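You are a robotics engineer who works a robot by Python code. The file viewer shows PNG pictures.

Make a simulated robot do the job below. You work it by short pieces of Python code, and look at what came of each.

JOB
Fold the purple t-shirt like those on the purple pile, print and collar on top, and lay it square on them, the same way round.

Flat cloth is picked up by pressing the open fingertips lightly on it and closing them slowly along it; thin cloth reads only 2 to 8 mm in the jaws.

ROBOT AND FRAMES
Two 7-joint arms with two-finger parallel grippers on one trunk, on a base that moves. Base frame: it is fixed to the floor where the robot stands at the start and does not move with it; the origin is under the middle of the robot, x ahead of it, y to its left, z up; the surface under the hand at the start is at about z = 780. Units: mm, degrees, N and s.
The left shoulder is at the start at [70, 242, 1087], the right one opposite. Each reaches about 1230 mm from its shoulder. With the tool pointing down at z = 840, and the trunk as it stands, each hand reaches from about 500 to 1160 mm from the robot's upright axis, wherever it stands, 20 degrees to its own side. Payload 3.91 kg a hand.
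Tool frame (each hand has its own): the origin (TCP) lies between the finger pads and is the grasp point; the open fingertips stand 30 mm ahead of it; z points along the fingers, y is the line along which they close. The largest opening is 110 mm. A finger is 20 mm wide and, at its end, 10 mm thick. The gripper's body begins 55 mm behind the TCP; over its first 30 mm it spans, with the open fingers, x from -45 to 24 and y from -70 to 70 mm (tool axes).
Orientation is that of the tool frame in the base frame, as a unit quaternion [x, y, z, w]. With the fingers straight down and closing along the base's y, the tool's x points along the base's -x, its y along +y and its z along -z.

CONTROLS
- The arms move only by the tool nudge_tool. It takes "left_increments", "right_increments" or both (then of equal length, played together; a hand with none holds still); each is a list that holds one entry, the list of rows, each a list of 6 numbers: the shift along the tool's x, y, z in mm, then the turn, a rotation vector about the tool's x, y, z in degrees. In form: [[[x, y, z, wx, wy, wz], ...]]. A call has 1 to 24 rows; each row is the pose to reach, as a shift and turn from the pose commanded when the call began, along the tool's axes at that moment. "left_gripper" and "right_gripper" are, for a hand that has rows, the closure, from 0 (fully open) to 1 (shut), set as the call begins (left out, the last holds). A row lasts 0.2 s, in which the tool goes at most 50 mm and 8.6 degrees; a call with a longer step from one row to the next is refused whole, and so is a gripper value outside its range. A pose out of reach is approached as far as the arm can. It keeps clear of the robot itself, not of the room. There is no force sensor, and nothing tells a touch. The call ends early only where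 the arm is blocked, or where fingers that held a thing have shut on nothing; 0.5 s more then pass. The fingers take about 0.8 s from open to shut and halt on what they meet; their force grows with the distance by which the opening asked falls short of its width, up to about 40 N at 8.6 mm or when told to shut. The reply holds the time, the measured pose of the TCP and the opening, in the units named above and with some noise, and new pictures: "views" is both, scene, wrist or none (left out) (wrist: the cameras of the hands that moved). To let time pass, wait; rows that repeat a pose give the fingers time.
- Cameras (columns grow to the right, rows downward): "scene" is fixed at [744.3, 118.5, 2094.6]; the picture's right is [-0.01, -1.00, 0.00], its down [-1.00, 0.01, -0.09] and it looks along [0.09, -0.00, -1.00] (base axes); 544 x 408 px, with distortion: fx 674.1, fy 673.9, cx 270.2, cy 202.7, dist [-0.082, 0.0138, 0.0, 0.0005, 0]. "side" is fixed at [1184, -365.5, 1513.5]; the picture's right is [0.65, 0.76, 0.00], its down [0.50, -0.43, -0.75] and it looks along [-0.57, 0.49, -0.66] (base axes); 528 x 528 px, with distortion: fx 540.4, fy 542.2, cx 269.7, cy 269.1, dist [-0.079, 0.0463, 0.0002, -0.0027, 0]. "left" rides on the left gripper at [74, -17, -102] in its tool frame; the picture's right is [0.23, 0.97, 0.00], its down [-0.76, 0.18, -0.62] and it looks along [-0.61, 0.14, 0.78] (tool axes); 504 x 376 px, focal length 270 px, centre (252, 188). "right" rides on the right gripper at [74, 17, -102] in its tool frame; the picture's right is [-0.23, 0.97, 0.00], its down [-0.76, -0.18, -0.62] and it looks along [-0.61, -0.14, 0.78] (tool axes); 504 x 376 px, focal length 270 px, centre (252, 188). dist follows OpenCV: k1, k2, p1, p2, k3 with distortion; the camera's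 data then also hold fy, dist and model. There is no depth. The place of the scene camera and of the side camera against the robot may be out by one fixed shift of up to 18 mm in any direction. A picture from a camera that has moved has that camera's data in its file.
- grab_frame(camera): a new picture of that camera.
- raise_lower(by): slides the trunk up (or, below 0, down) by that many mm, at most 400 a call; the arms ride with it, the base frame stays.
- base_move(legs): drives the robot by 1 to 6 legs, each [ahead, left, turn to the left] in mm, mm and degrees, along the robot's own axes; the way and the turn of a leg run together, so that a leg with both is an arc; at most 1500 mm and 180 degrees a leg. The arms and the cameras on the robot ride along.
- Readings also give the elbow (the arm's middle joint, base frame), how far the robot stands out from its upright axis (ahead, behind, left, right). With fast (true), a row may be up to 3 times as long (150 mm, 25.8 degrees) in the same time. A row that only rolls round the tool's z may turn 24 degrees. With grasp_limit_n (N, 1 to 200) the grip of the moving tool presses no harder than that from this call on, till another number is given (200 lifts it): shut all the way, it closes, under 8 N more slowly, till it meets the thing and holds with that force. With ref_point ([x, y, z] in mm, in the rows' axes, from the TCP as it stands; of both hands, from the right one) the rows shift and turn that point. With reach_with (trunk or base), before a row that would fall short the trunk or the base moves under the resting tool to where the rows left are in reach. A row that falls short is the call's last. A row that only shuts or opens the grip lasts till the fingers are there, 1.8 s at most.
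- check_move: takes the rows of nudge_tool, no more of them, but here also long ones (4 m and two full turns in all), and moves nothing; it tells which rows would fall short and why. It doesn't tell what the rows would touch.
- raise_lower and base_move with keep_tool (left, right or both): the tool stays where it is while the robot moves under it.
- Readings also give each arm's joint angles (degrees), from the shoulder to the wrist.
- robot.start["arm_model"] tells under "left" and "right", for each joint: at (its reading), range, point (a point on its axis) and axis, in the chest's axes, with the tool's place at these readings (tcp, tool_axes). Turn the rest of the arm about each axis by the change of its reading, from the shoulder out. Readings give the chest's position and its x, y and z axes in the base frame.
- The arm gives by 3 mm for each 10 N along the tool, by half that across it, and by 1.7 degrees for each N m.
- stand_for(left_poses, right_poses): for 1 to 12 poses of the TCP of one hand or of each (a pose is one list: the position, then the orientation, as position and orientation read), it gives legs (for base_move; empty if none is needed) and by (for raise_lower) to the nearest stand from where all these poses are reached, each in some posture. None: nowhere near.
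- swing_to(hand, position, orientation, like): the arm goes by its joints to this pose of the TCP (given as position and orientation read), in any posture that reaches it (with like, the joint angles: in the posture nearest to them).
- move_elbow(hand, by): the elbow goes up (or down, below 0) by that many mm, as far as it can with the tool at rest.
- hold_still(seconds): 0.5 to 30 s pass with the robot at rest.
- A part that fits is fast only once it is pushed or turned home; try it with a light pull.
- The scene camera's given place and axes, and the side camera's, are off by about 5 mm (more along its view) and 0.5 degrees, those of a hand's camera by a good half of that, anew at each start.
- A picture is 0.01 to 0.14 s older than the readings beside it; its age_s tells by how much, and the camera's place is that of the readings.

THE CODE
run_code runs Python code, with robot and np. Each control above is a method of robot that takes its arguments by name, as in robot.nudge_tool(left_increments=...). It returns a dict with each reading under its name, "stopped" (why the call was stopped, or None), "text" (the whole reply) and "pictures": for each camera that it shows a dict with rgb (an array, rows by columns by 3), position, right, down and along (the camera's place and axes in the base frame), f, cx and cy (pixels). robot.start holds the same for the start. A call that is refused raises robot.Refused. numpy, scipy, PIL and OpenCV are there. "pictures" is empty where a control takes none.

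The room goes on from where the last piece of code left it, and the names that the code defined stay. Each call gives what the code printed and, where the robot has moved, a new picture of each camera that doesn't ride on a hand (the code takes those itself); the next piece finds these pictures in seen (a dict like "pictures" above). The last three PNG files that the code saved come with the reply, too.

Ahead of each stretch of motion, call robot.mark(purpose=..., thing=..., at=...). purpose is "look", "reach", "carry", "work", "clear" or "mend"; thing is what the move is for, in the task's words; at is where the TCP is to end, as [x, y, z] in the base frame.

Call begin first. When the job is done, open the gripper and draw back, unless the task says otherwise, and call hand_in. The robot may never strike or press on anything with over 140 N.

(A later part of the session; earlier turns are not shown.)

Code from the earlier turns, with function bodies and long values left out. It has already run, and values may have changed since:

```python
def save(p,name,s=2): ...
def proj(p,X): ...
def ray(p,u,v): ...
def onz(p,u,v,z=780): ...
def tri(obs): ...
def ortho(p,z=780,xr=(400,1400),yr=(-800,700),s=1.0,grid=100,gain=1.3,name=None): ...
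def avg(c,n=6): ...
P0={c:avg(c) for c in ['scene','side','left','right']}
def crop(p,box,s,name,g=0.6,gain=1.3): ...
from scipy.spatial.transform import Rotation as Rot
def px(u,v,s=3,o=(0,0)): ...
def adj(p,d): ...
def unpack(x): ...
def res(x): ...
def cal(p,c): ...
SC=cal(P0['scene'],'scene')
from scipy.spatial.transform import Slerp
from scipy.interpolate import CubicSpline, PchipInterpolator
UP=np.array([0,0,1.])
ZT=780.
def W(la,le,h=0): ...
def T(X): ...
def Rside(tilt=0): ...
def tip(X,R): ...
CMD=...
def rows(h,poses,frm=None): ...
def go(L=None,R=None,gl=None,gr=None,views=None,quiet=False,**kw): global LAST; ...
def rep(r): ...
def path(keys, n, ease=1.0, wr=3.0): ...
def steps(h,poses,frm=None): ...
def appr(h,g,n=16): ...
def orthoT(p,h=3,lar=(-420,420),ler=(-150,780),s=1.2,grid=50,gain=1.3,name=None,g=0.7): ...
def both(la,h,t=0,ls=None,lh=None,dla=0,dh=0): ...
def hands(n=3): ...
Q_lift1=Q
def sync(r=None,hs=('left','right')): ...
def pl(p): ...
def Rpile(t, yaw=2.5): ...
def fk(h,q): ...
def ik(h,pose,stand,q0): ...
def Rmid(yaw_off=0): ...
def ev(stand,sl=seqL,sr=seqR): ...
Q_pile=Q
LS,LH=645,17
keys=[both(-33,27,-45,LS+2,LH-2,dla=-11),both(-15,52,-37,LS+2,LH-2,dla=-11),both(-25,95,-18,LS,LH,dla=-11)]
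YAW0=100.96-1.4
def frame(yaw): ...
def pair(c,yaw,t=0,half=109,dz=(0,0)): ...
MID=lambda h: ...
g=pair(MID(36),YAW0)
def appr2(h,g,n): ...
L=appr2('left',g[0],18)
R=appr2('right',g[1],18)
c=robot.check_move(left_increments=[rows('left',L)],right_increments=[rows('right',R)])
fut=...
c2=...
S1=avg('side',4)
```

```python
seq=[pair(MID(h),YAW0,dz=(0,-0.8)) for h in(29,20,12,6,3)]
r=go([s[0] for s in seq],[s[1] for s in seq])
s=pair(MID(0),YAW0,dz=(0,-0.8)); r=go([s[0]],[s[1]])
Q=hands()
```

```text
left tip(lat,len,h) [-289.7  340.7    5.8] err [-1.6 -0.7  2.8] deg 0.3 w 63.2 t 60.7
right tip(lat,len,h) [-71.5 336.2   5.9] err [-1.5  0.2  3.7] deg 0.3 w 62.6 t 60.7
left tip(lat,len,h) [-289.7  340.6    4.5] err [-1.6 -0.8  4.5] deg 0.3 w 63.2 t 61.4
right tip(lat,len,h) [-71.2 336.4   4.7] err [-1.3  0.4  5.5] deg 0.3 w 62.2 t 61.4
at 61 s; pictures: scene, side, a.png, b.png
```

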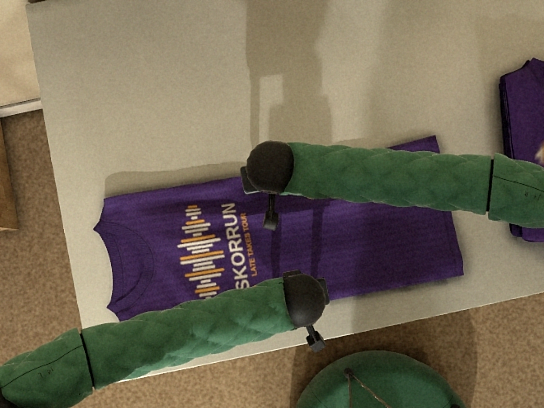

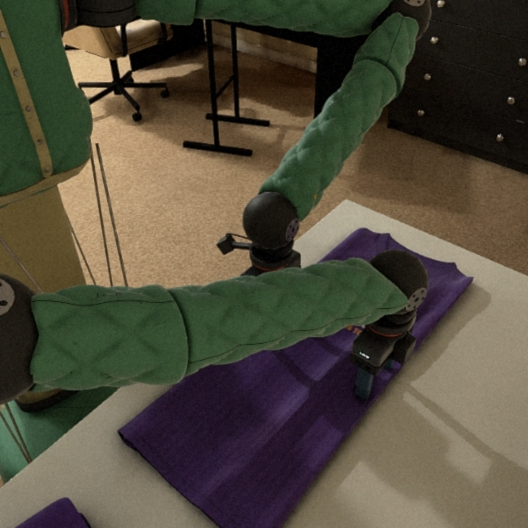

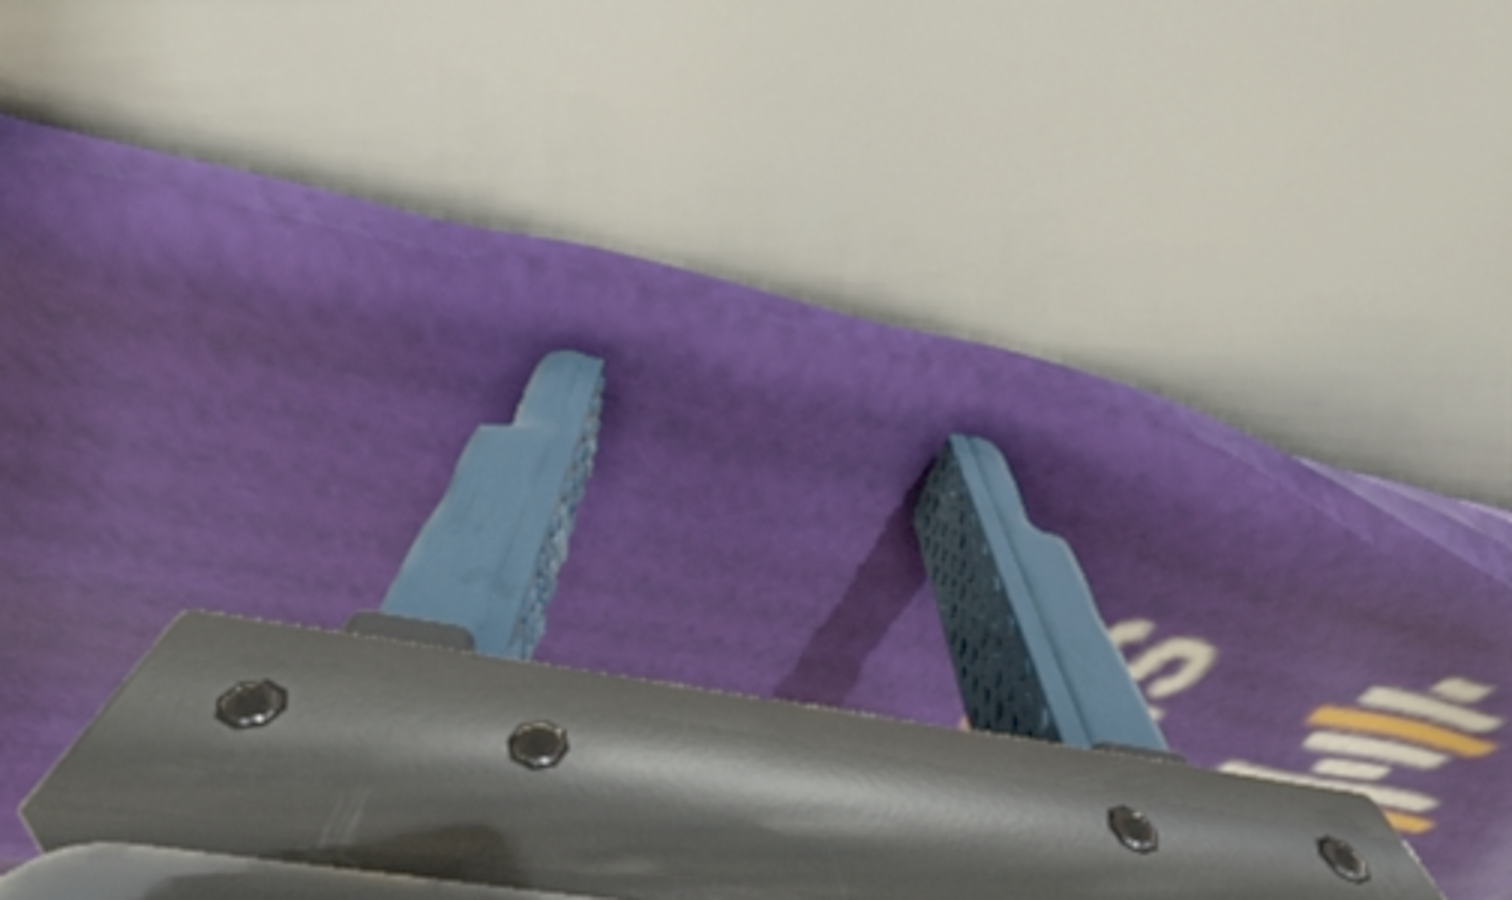

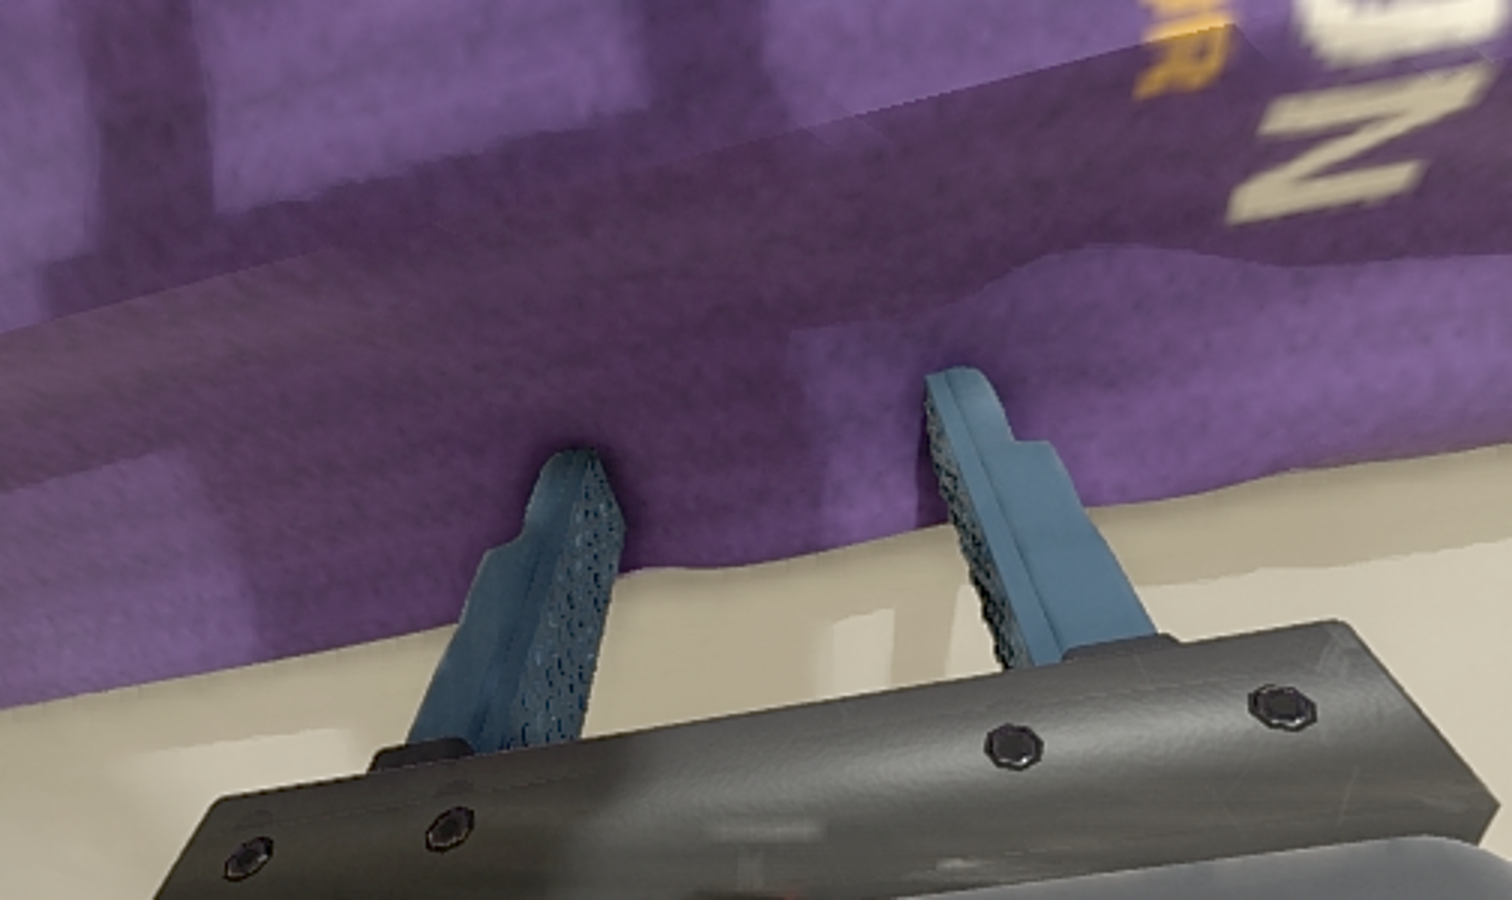

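```python
robot.mark(purpose='work',thing='pinch the purple t-shirt at half length',at=CMD['left'][0].round().tolist())
r=go([CMD['left']],[CMD['right']],gl=1,gr=1,grasp_limit_n=7)
r=robot.hold_still(seconds=2.0);LAST=r;rep(r)
r=go([CMD['left']],[CMD['right']],gl=1,gr=1,grasp_limit_n=35)
Q=hands()
S1=avg('side',4);crop(S1,(90,100,490,528),3,'c.png',g=0.55,gain=1.6)
```

```text
left tip(lat,len,h) [-288.9  339.8    4.6] err [-0.5 -1.3  4.6] deg 0.4 w 15.0 t 65.8
right tip(lat,len,h) [-70.6 336.4   4.8] err [-0.7  0.5  5.6] deg 0.1 w 8.2 t 65.8
left tip(lat,len,h) [-288.8  339.8    4.6] err [-0.4 -1.3  4.6] deg 0.4 w 15.0 t 67.9
right tip(lat,len,h) [-70.6 336.3   4.8] err [-0.7  0.4  5.6] deg 0.1 w 8.2 t 67.9
left tip(lat,len,h) [-289.1  340.2    4.6] err [-0.8 -1.2  4.6] deg 0.1 w 11.2 t 68.9
right tip(lat,len,h) [-70.5 336.6   4.8] err [-0.6  0.6  5.6] deg 0.1 w 7.1 t 68.9
at 74 s; pictures: scene, side, a.png, b.png, c.png
```

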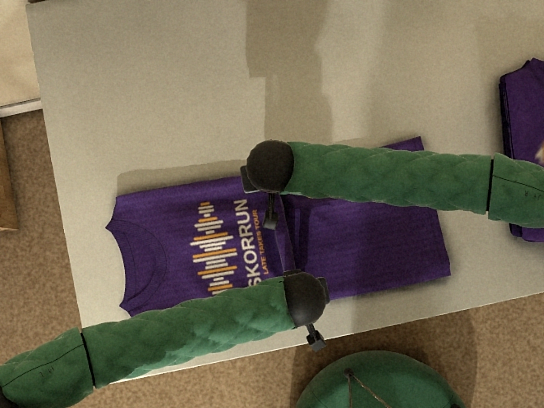

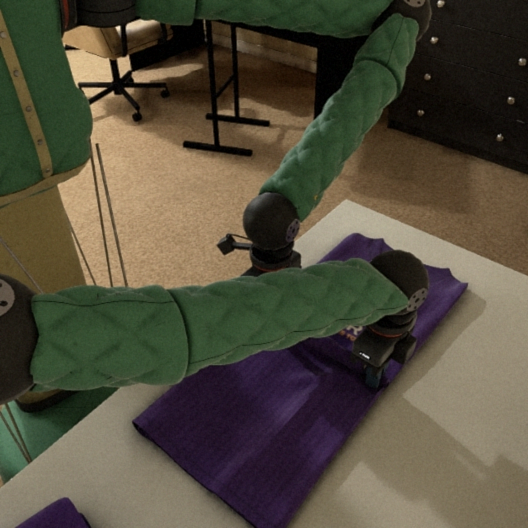

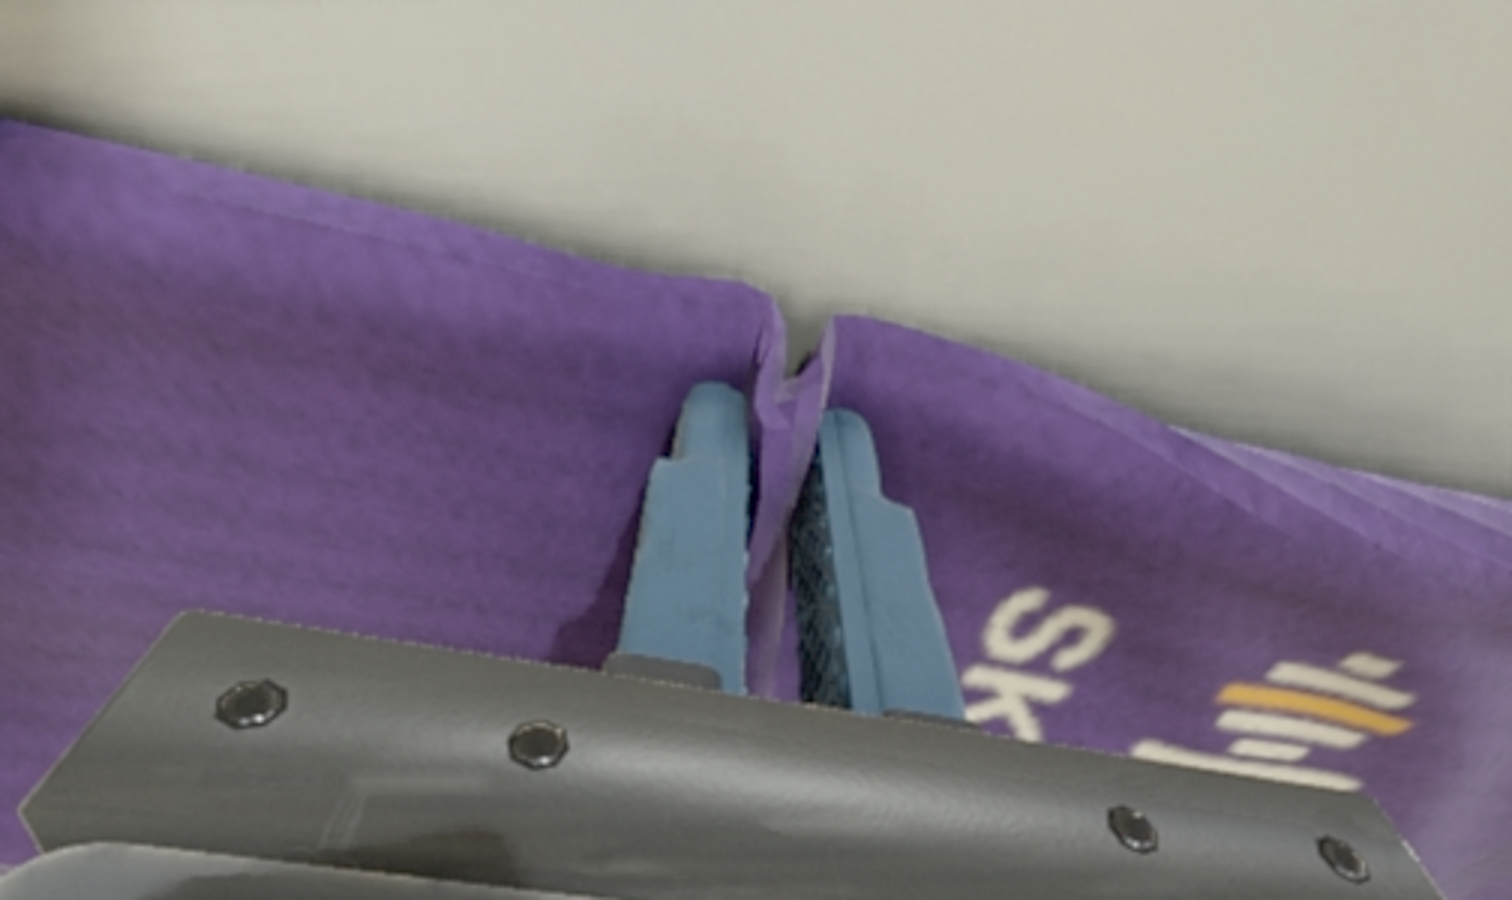

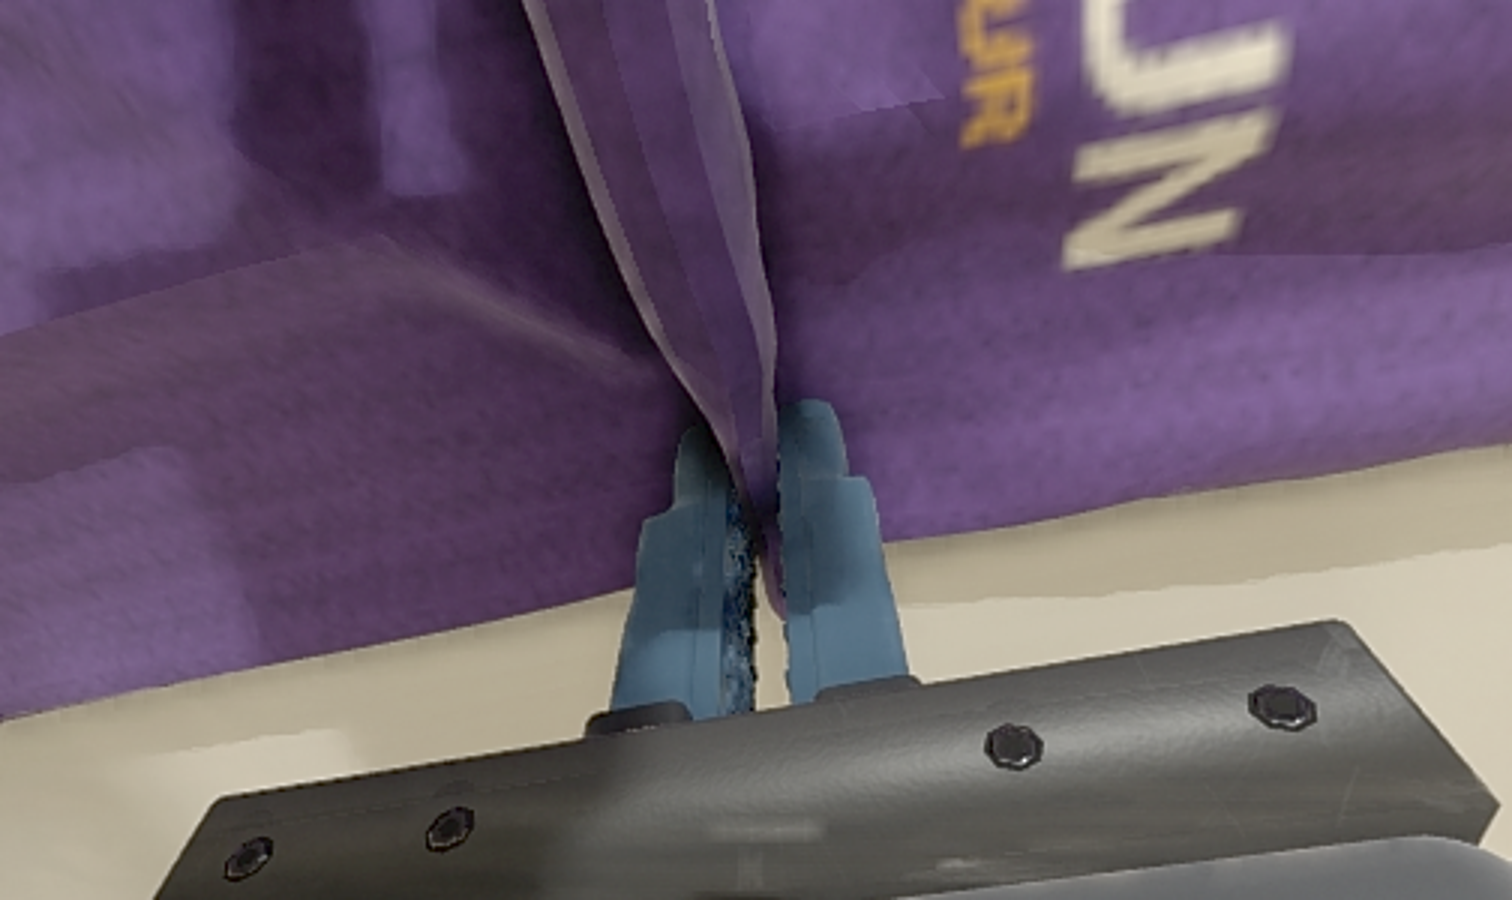

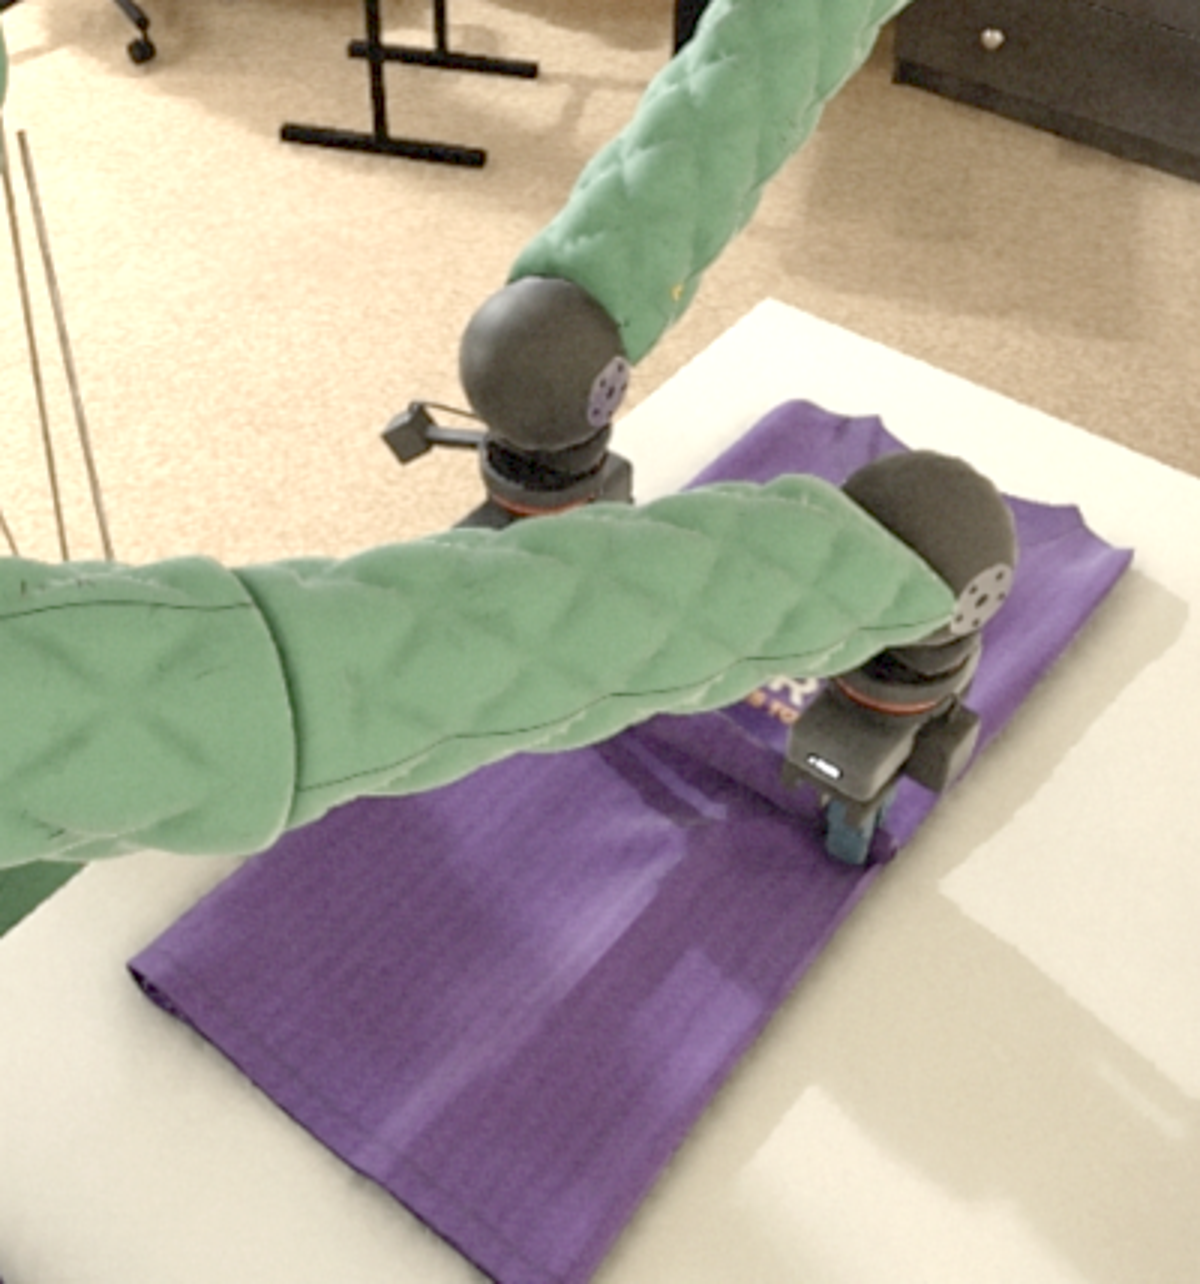

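```python
def ppath(keys,n,ease=1.0):
    # keys: (centre, yaw, tilt, half); interpolates the pair rigidly
    A=np.array([[*k[0],k[1],k[2],k[3]] for k in keys],float)
    d=np.linalg.norm(np.diff(A[:,:3],axis=0),axis=1)+2*np.abs(np.diff(A[:,3]))+1e-3
    s=np.r_[0,np.cumsum(d)];s/=s[-1];f=PchipInterpolator(s,A)
    t=np.arange(1,n+1)/n;u=(1-ease)*t+ease*(t*t*(3-2*t))
    ps=[pair(v[:3],v[3],v[4],v[5]) for v in f(u)]
    return [p[0] for p in ps],[p[1] for p in ps]
k0=(MID(0),YAW0,0,109);k1=(MID(410),YAW0,0,110.5)
L,R=ppath([k0,(MID(80),YAW0,0,110),k1],22);print(steps('left',L),steps('right',R))
c=robot.check_move(left_increments=[rows('left',L)],right_increments=[rows('right',R)]);print(c['text'])
if 'every row is in reach' in c['text']:
    robot.mark(purpose='work',thing='fold the purple t-shirt in half: lift it by its middle',at=L[-1][0].round().tolist())
    r=go(L,R)
    Q=hands()
    S1=avg('side',4);crop(S1,(0,0,528,528),3,'c.png',g=0.55,gain=1.6)
```

```text
(np.float64(27.9), np.float64(0.0)) (np.float64(27.9), np.float64(0.0))
every row is in reach
left tip(lat,len,h) [-291.1  341.5  411.9] err [-1.6 -0.1  1.9] deg 0.2 w 11.2 t 82.5
right tip(lat,len,h) [-69.2 335.6 412.8] err [-0.6 -0.4  2.8] deg 0.1 w 7.1 t 82.5
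at 83 s; pictures: scene, side, a.png, b.png, c.png
```

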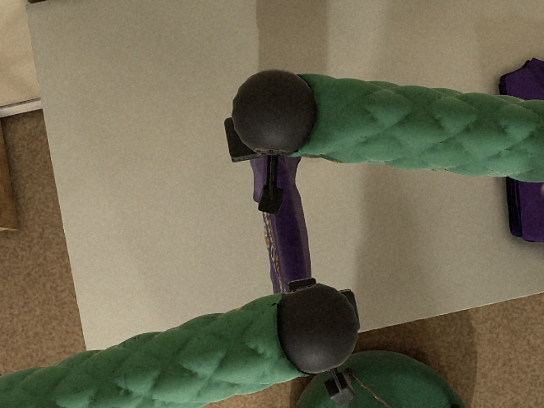

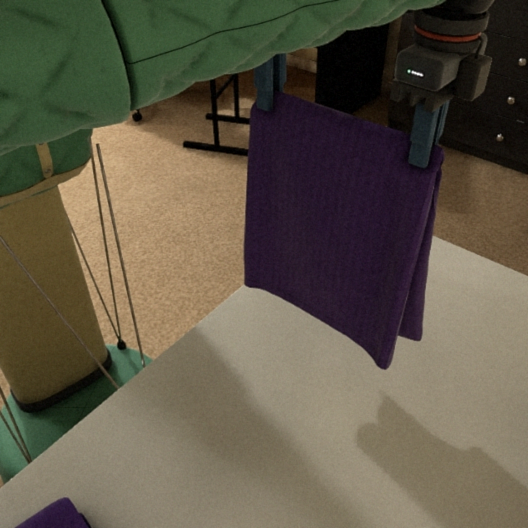

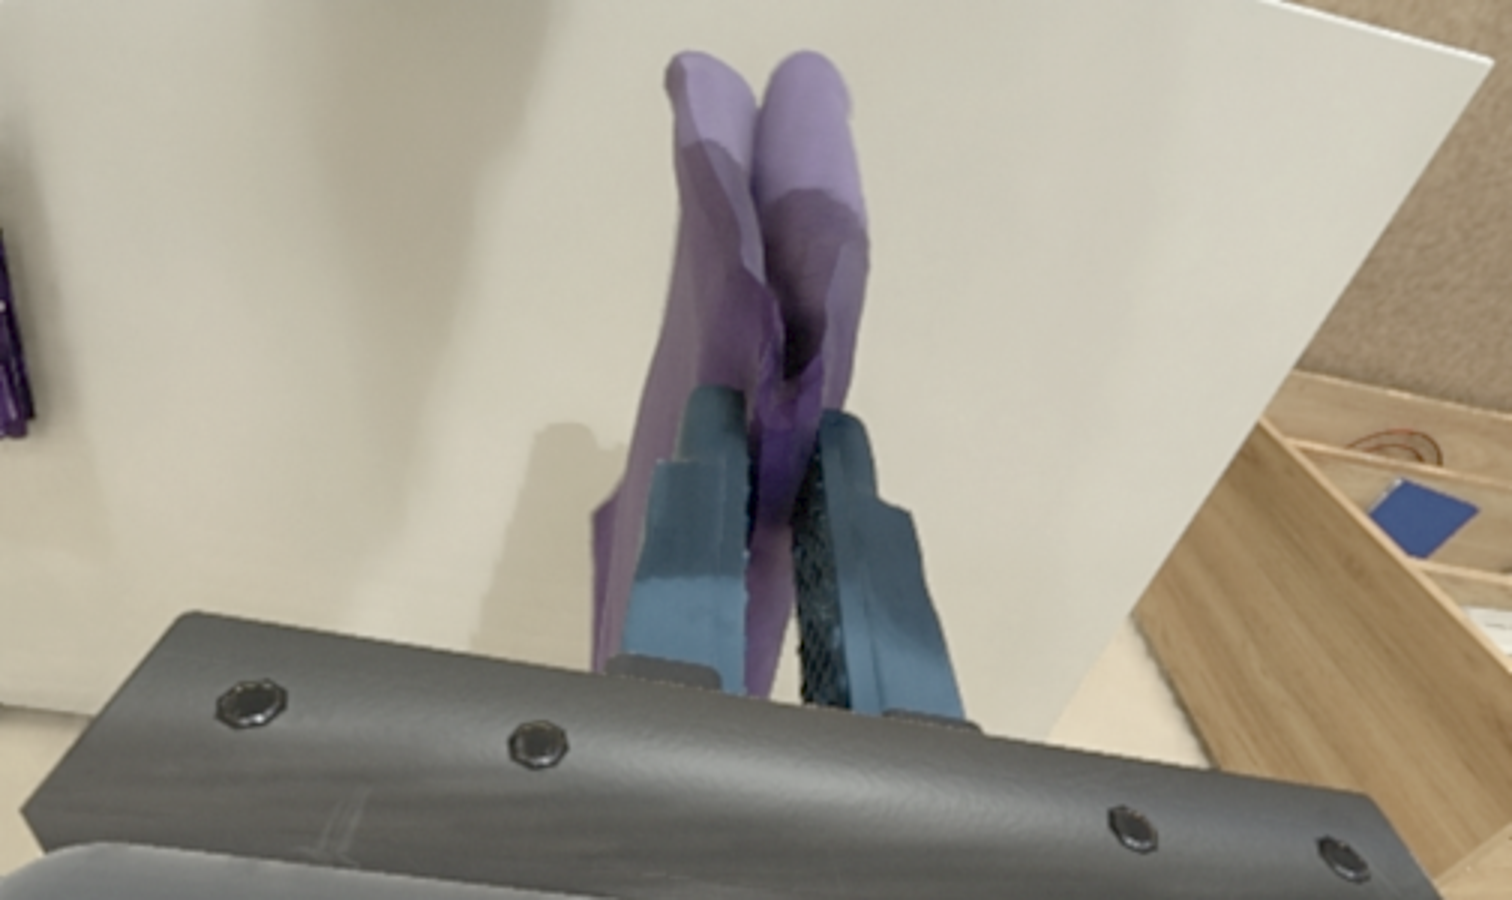

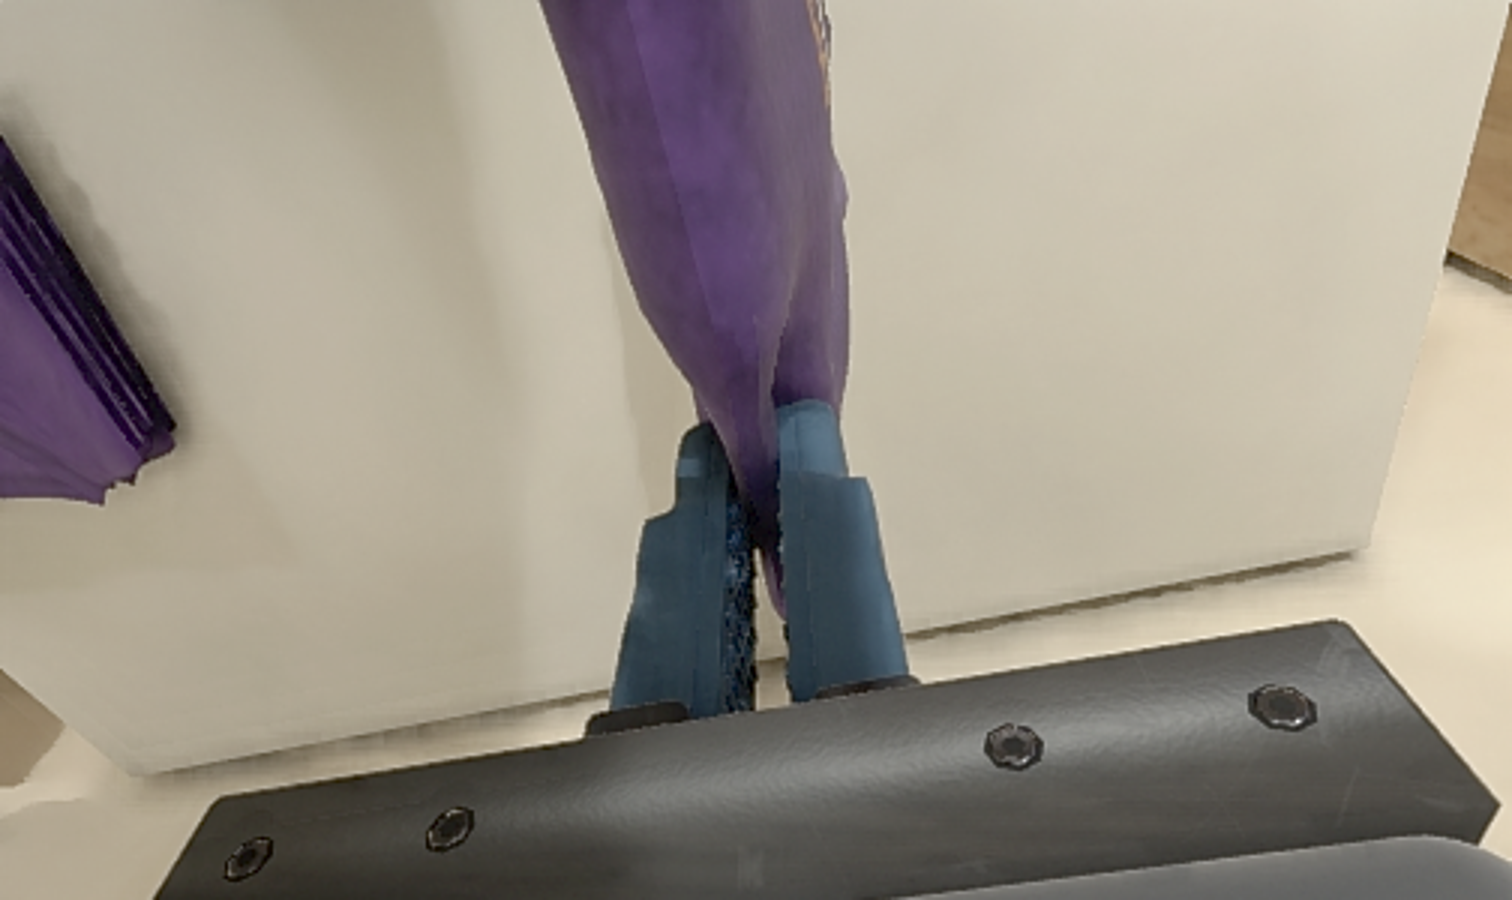

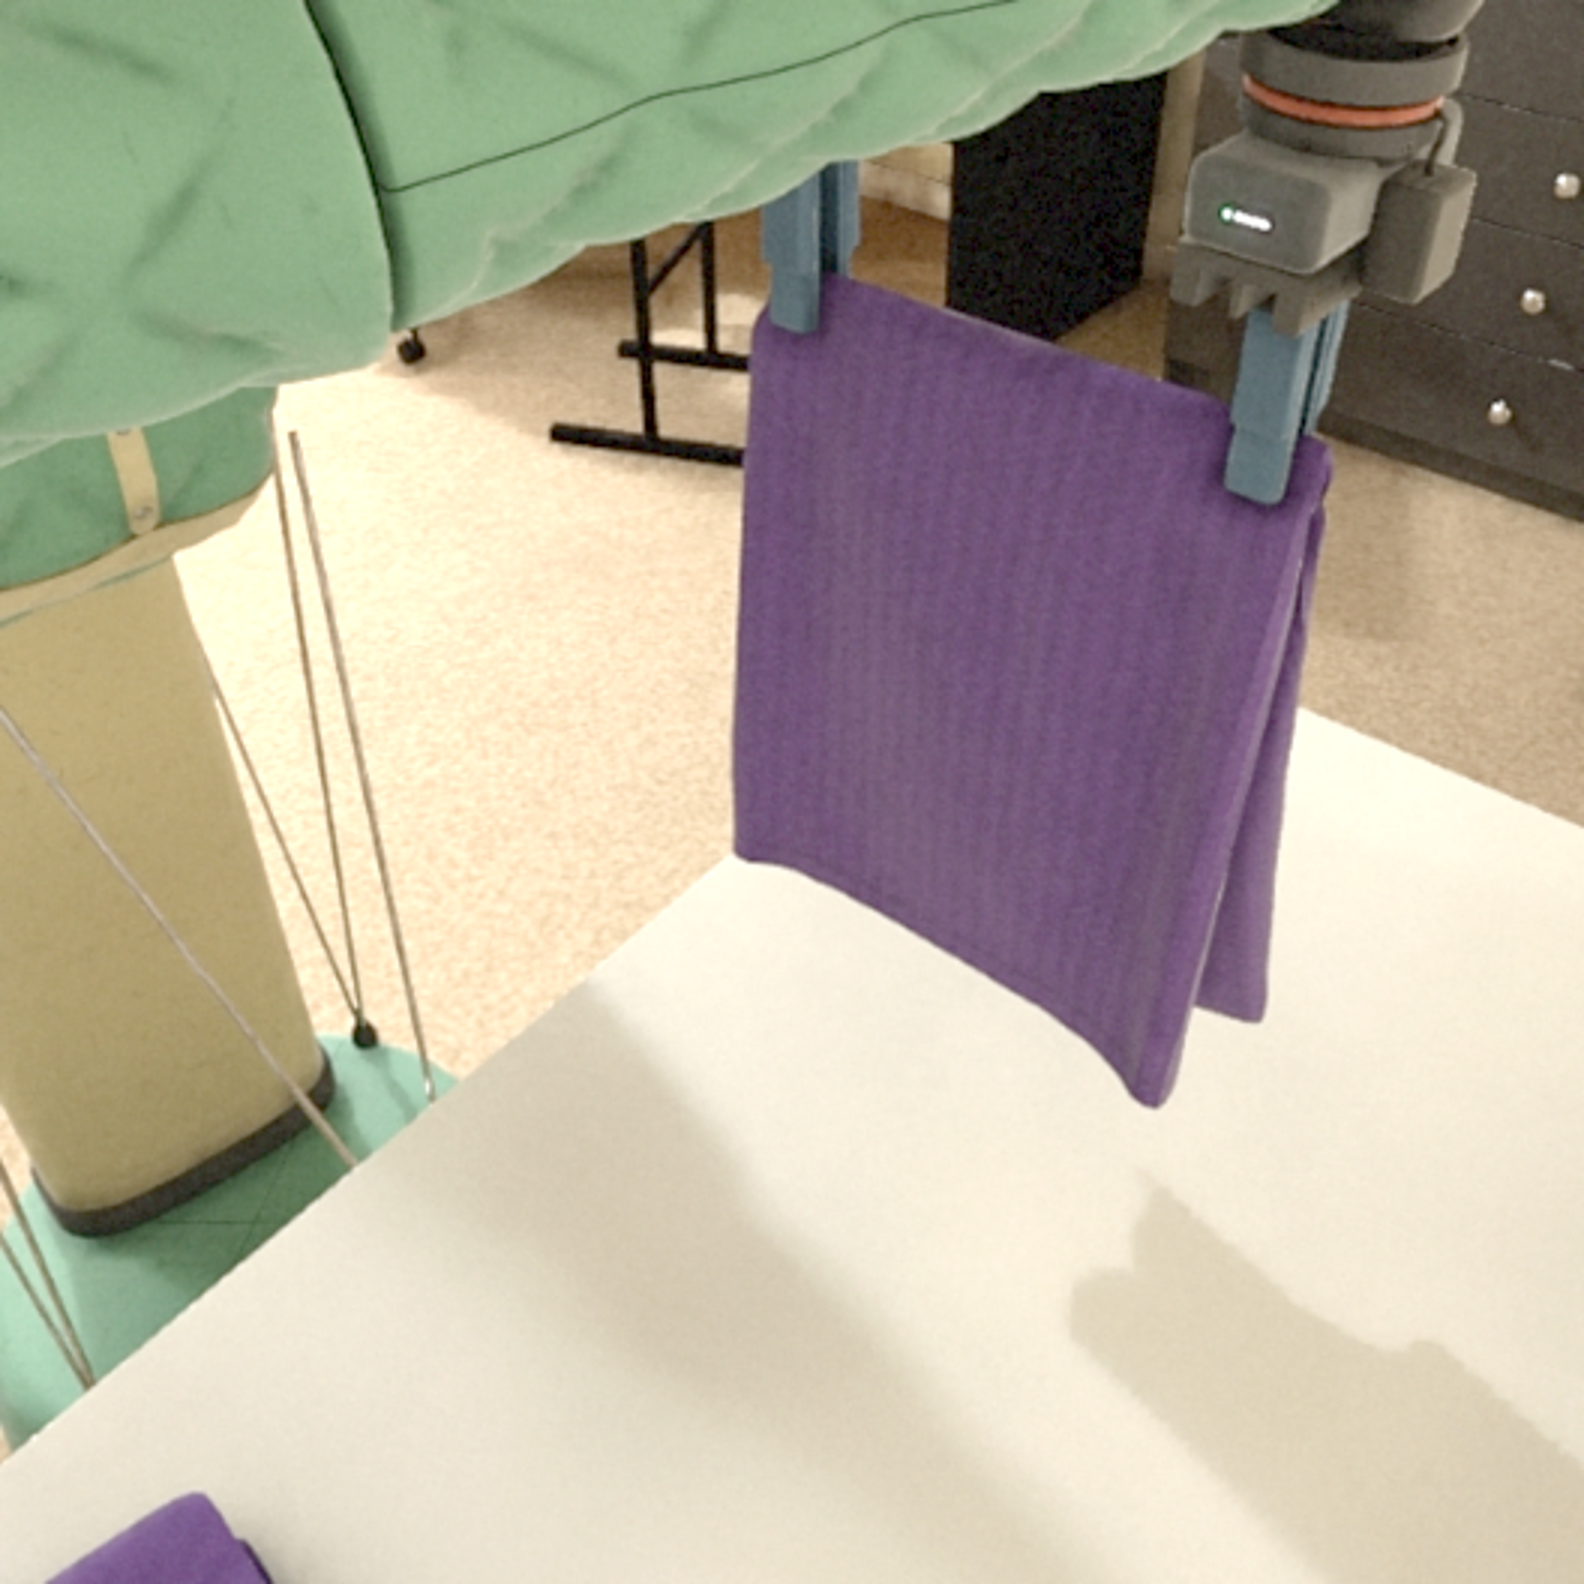

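```python
RP=Q_pile['right']
print('near right',tri([(RP,*px(305,770)),(P0['right'],*px(54,358,4,(0,60)))]))
print('collar left',tri([(RP,*px(877,85)),(Q_lift1['right'],*px(936,568)),(SC,*px(447,288,5,(444,0)))]))
print('collar right',onz(RP,*px(886,375),826))
print('print tip',tri([(RP,*px(484,82)),(Q_lift1['right'],*px(578,582)),(P0['right'],*px(838,562,4,(0,60)))]))
YP=2.3; eP,nP=frame(YP); C0=np.array([770,-494.5,0.])
def PP(d,h): return C0+eP*d+UP*(ZT+h)
k2=(PP(368,416),YP,0,110.5)
L,R=ppath([k1,k2],24,ease=0.9);print(steps('left',L),steps('right',R))
c=robot.check_move(left_increments=[rows('left',L)],right_increments=[rows('right',R)]);print(c['text'])
if 'every row is in reach' in c['text'] and max(steps('left',L)[0],steps('right',R)[0])<50:
    robot.mark(purpose='carry',thing='folded purple t-shirt to the purple pile',at=L[-1][0].round().tolist())
    r=go(L,R);print(r['left_elbow'],r['right_elbow'],r['left_joint angles'],r['right_joint angles'])
    Q=hands()
    ortho(Q['left'],z=830,xr=(700,1300),yr=(-750,-250),s=1.6,grid=50,name='c.png')
```

```text
near right (array([ 783.08349787, -635.93180896,  822.78240039]), [array([ 0.7, -2.3]), array([-2.7, -0.3])])
collar left (array([1120.65854438, -410.33161279,  817.12339897]), [array([-0.7, -1.5]), array([ 1.2, -0.1]), array([1.2, 0.6])])
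collar right [1121.14233167 -555.13128999  826.        ]
print tip (array([ 920.90117528, -393.63592514,  838.73323164]), [array([ 2. , -4.9]), array([ 0.1, -0.6]), array([-3.5, -1.1])])
(np.float64(39.7), np.float64(5.9)) (np.float64(46.2), np.float64(5.9))
every row is in reach
left tip(lat,len,h) [  80.3 -180.7  418.9] err [-1.2 -2.1  2.9] deg 0.2 w 9.2 t 89.4
right tip(lat,len,h) [  46.1 -397.4  417.6] err [-2.5 -0.6  1.6] deg 0.3 w 6.8 t 89.4
[788.0, 9.0, 1375.0] [667.0, -784.9, 1363.0] [99.4, 0.4, -89.5, 53.2, 96.6, -95.5, -34.4] [100.8, 43.1, -92.3, 70.9, -84.8, 96.5, -64.3]
at 90 s; pictures: scene, side, a.png, b.png, c.png
```

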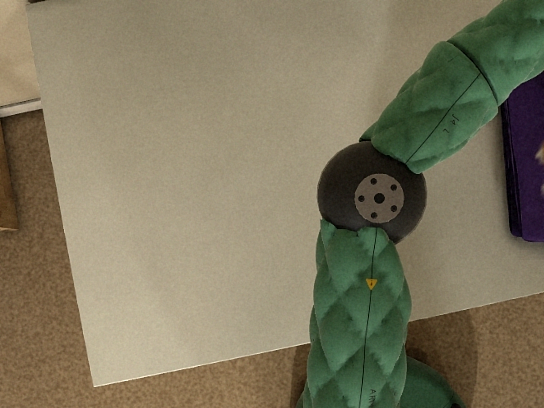

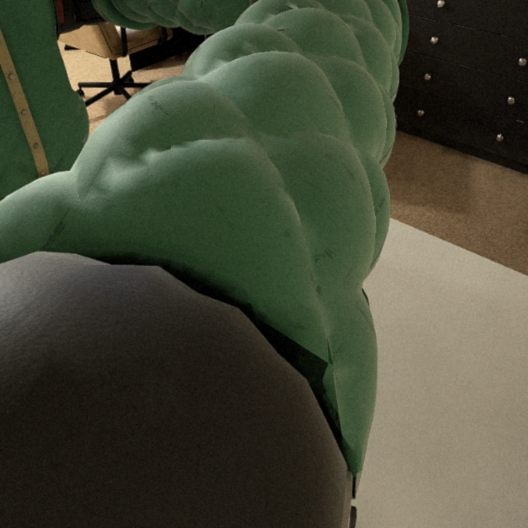

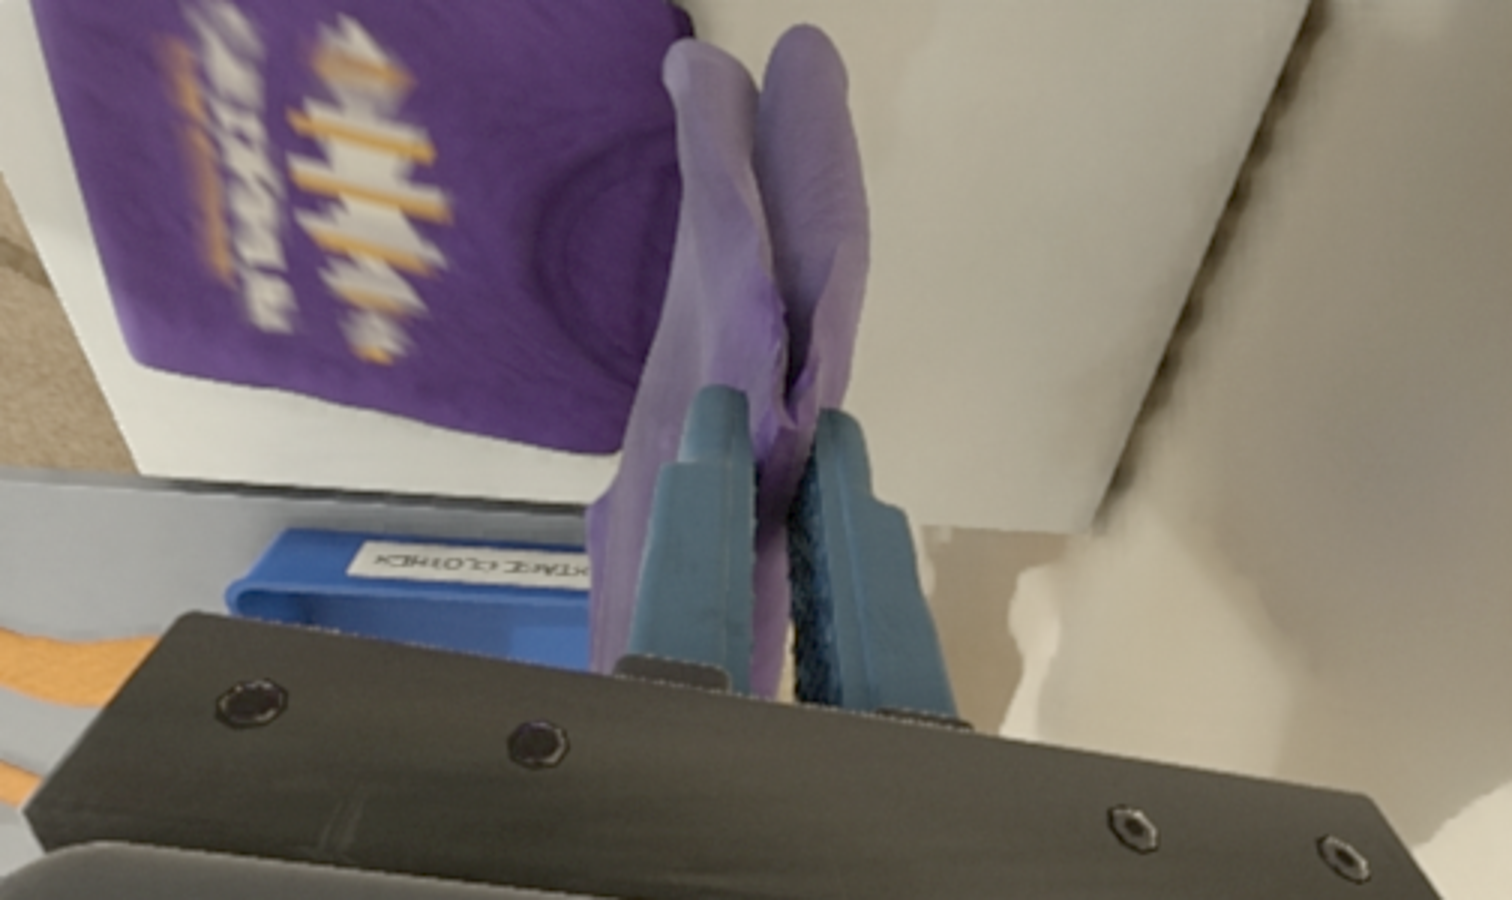

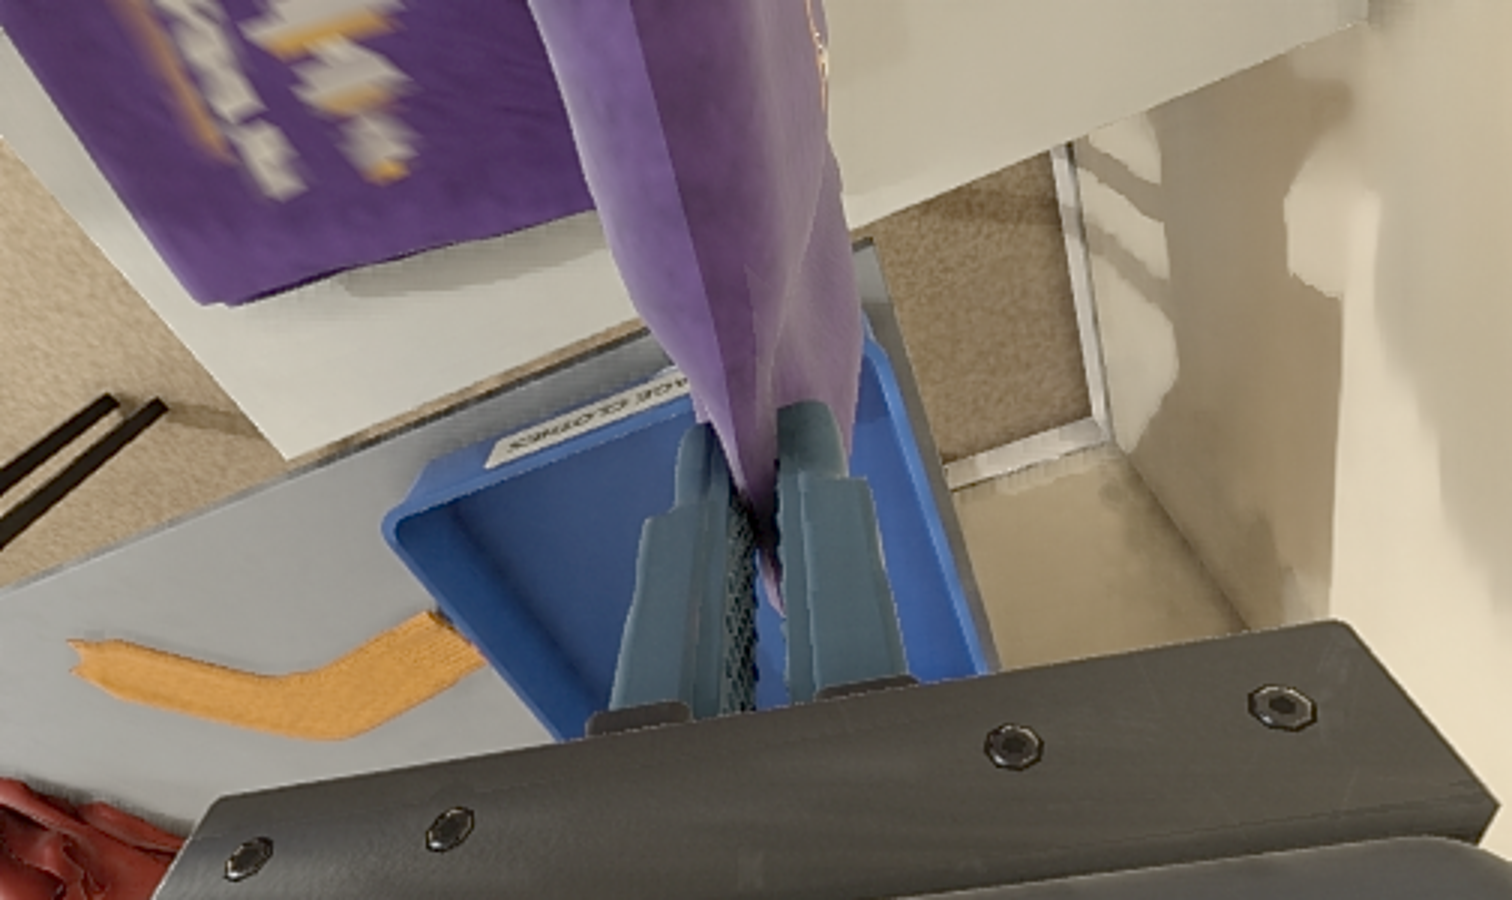

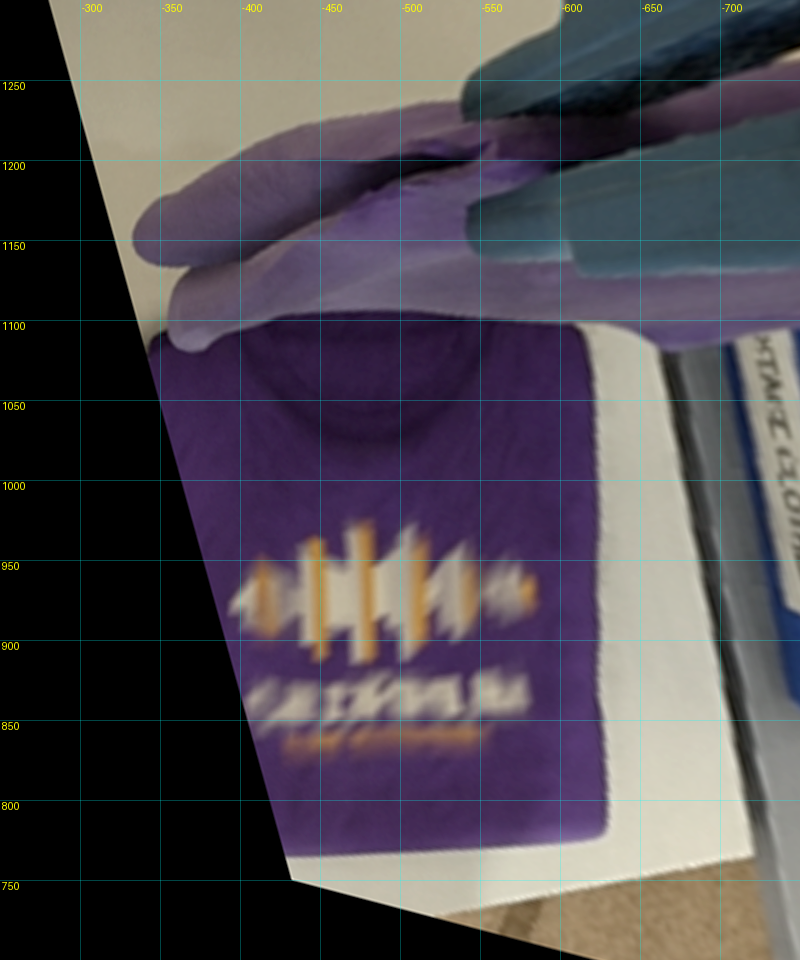

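```python
print('crate corner',tri([(Q['left'],*px(228,598)),(Q['right'],*px(384,530))]))
print('pile print tip right',tri([(Q['left'],*px(378,356)),(Q['right'],*px(388,174))]))
print('pile near right',tri([(Q['left'],*px(138,362)),(Q['right'],*px(200,303)),(RP,*px(305,770))]))
k3=(PP(25,75),YP,45,110)
L,R=ppath([k2,(PP(350,380),YP,4,110.5),(PP(190,230),YP,24,110.5),(PP(78,122),YP,39,110.5),k3],24,ease=0.85);print(steps('left',L),steps('right',R))
ex=[pair(PP(0,85),YP,45,110),pair(PP(-25,112),YP,38,110)]
c=robot.check_move(left_increments=[rows('left',L[1::2]+[e[0] for e in ex])],right_increments=[rows('right',R[1::2]+[e[1] for e in ex])]);print(c['text'])
if 'every row is in reach' in c['text']:
    robot.mark(purpose='carry',thing='lay the folded purple t-shirt on the purple pile',at=L[-1][0].round().tolist())
    r=go(L,R);print(r['left_elbow'],r['right_elbow'],r['left_joint angles'],r['right_joint angles'])
    Q=hands()
    C1=avg('scene',4);ortho(cal(C1,'scene'),z=845,xr=(700,1200),yr=(-550,-250),s=2,grid=50,name='c.png')
```

```text
crate corner (array([ 827.94456897, -802.35746208,  857.27885901]), [array([ 0.1, -0. ]), array([-0.,  0.])])
pile print tip right (array([ 925.58744446, -589.03335436,  817.13180059]), [array([-1.2,  0.1]), array([ 1.1, -0.7])])
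pile near right (array([ 780.24444039, -631.72846087,  829.90220974]), [array([0.5, 2.1]), array([-0.3, -1.5]), array([-1.8, -0.4])])
(np.float64(30.6), np.float64(2.8)) (np.float64(30.6), np.float64(2.8))
every row is in reach
left tip(lat,len,h) [-258.2 -128.7   77.2] err [-0.6 -1.2  2.3] deg 0.3 w 8.5 t 97.2
right tip(lat,len,h) [-292.2 -345.    77.3] err [-1.7 -0.1  2.3] deg 0.0 w 6.5 t 97.2
[793.0, 37.0, 1227.0] [321.0, -966.0, 1166.0] [85.5, 2.9, -118.0, 114.1, 34.4, -91.4, 36.1] [19.3, 78.5, -51.3, 131.9, -164.5, 51.9, -18.5]
at 100 s; pictures: scene, side, a.png, b.png, c.png
```

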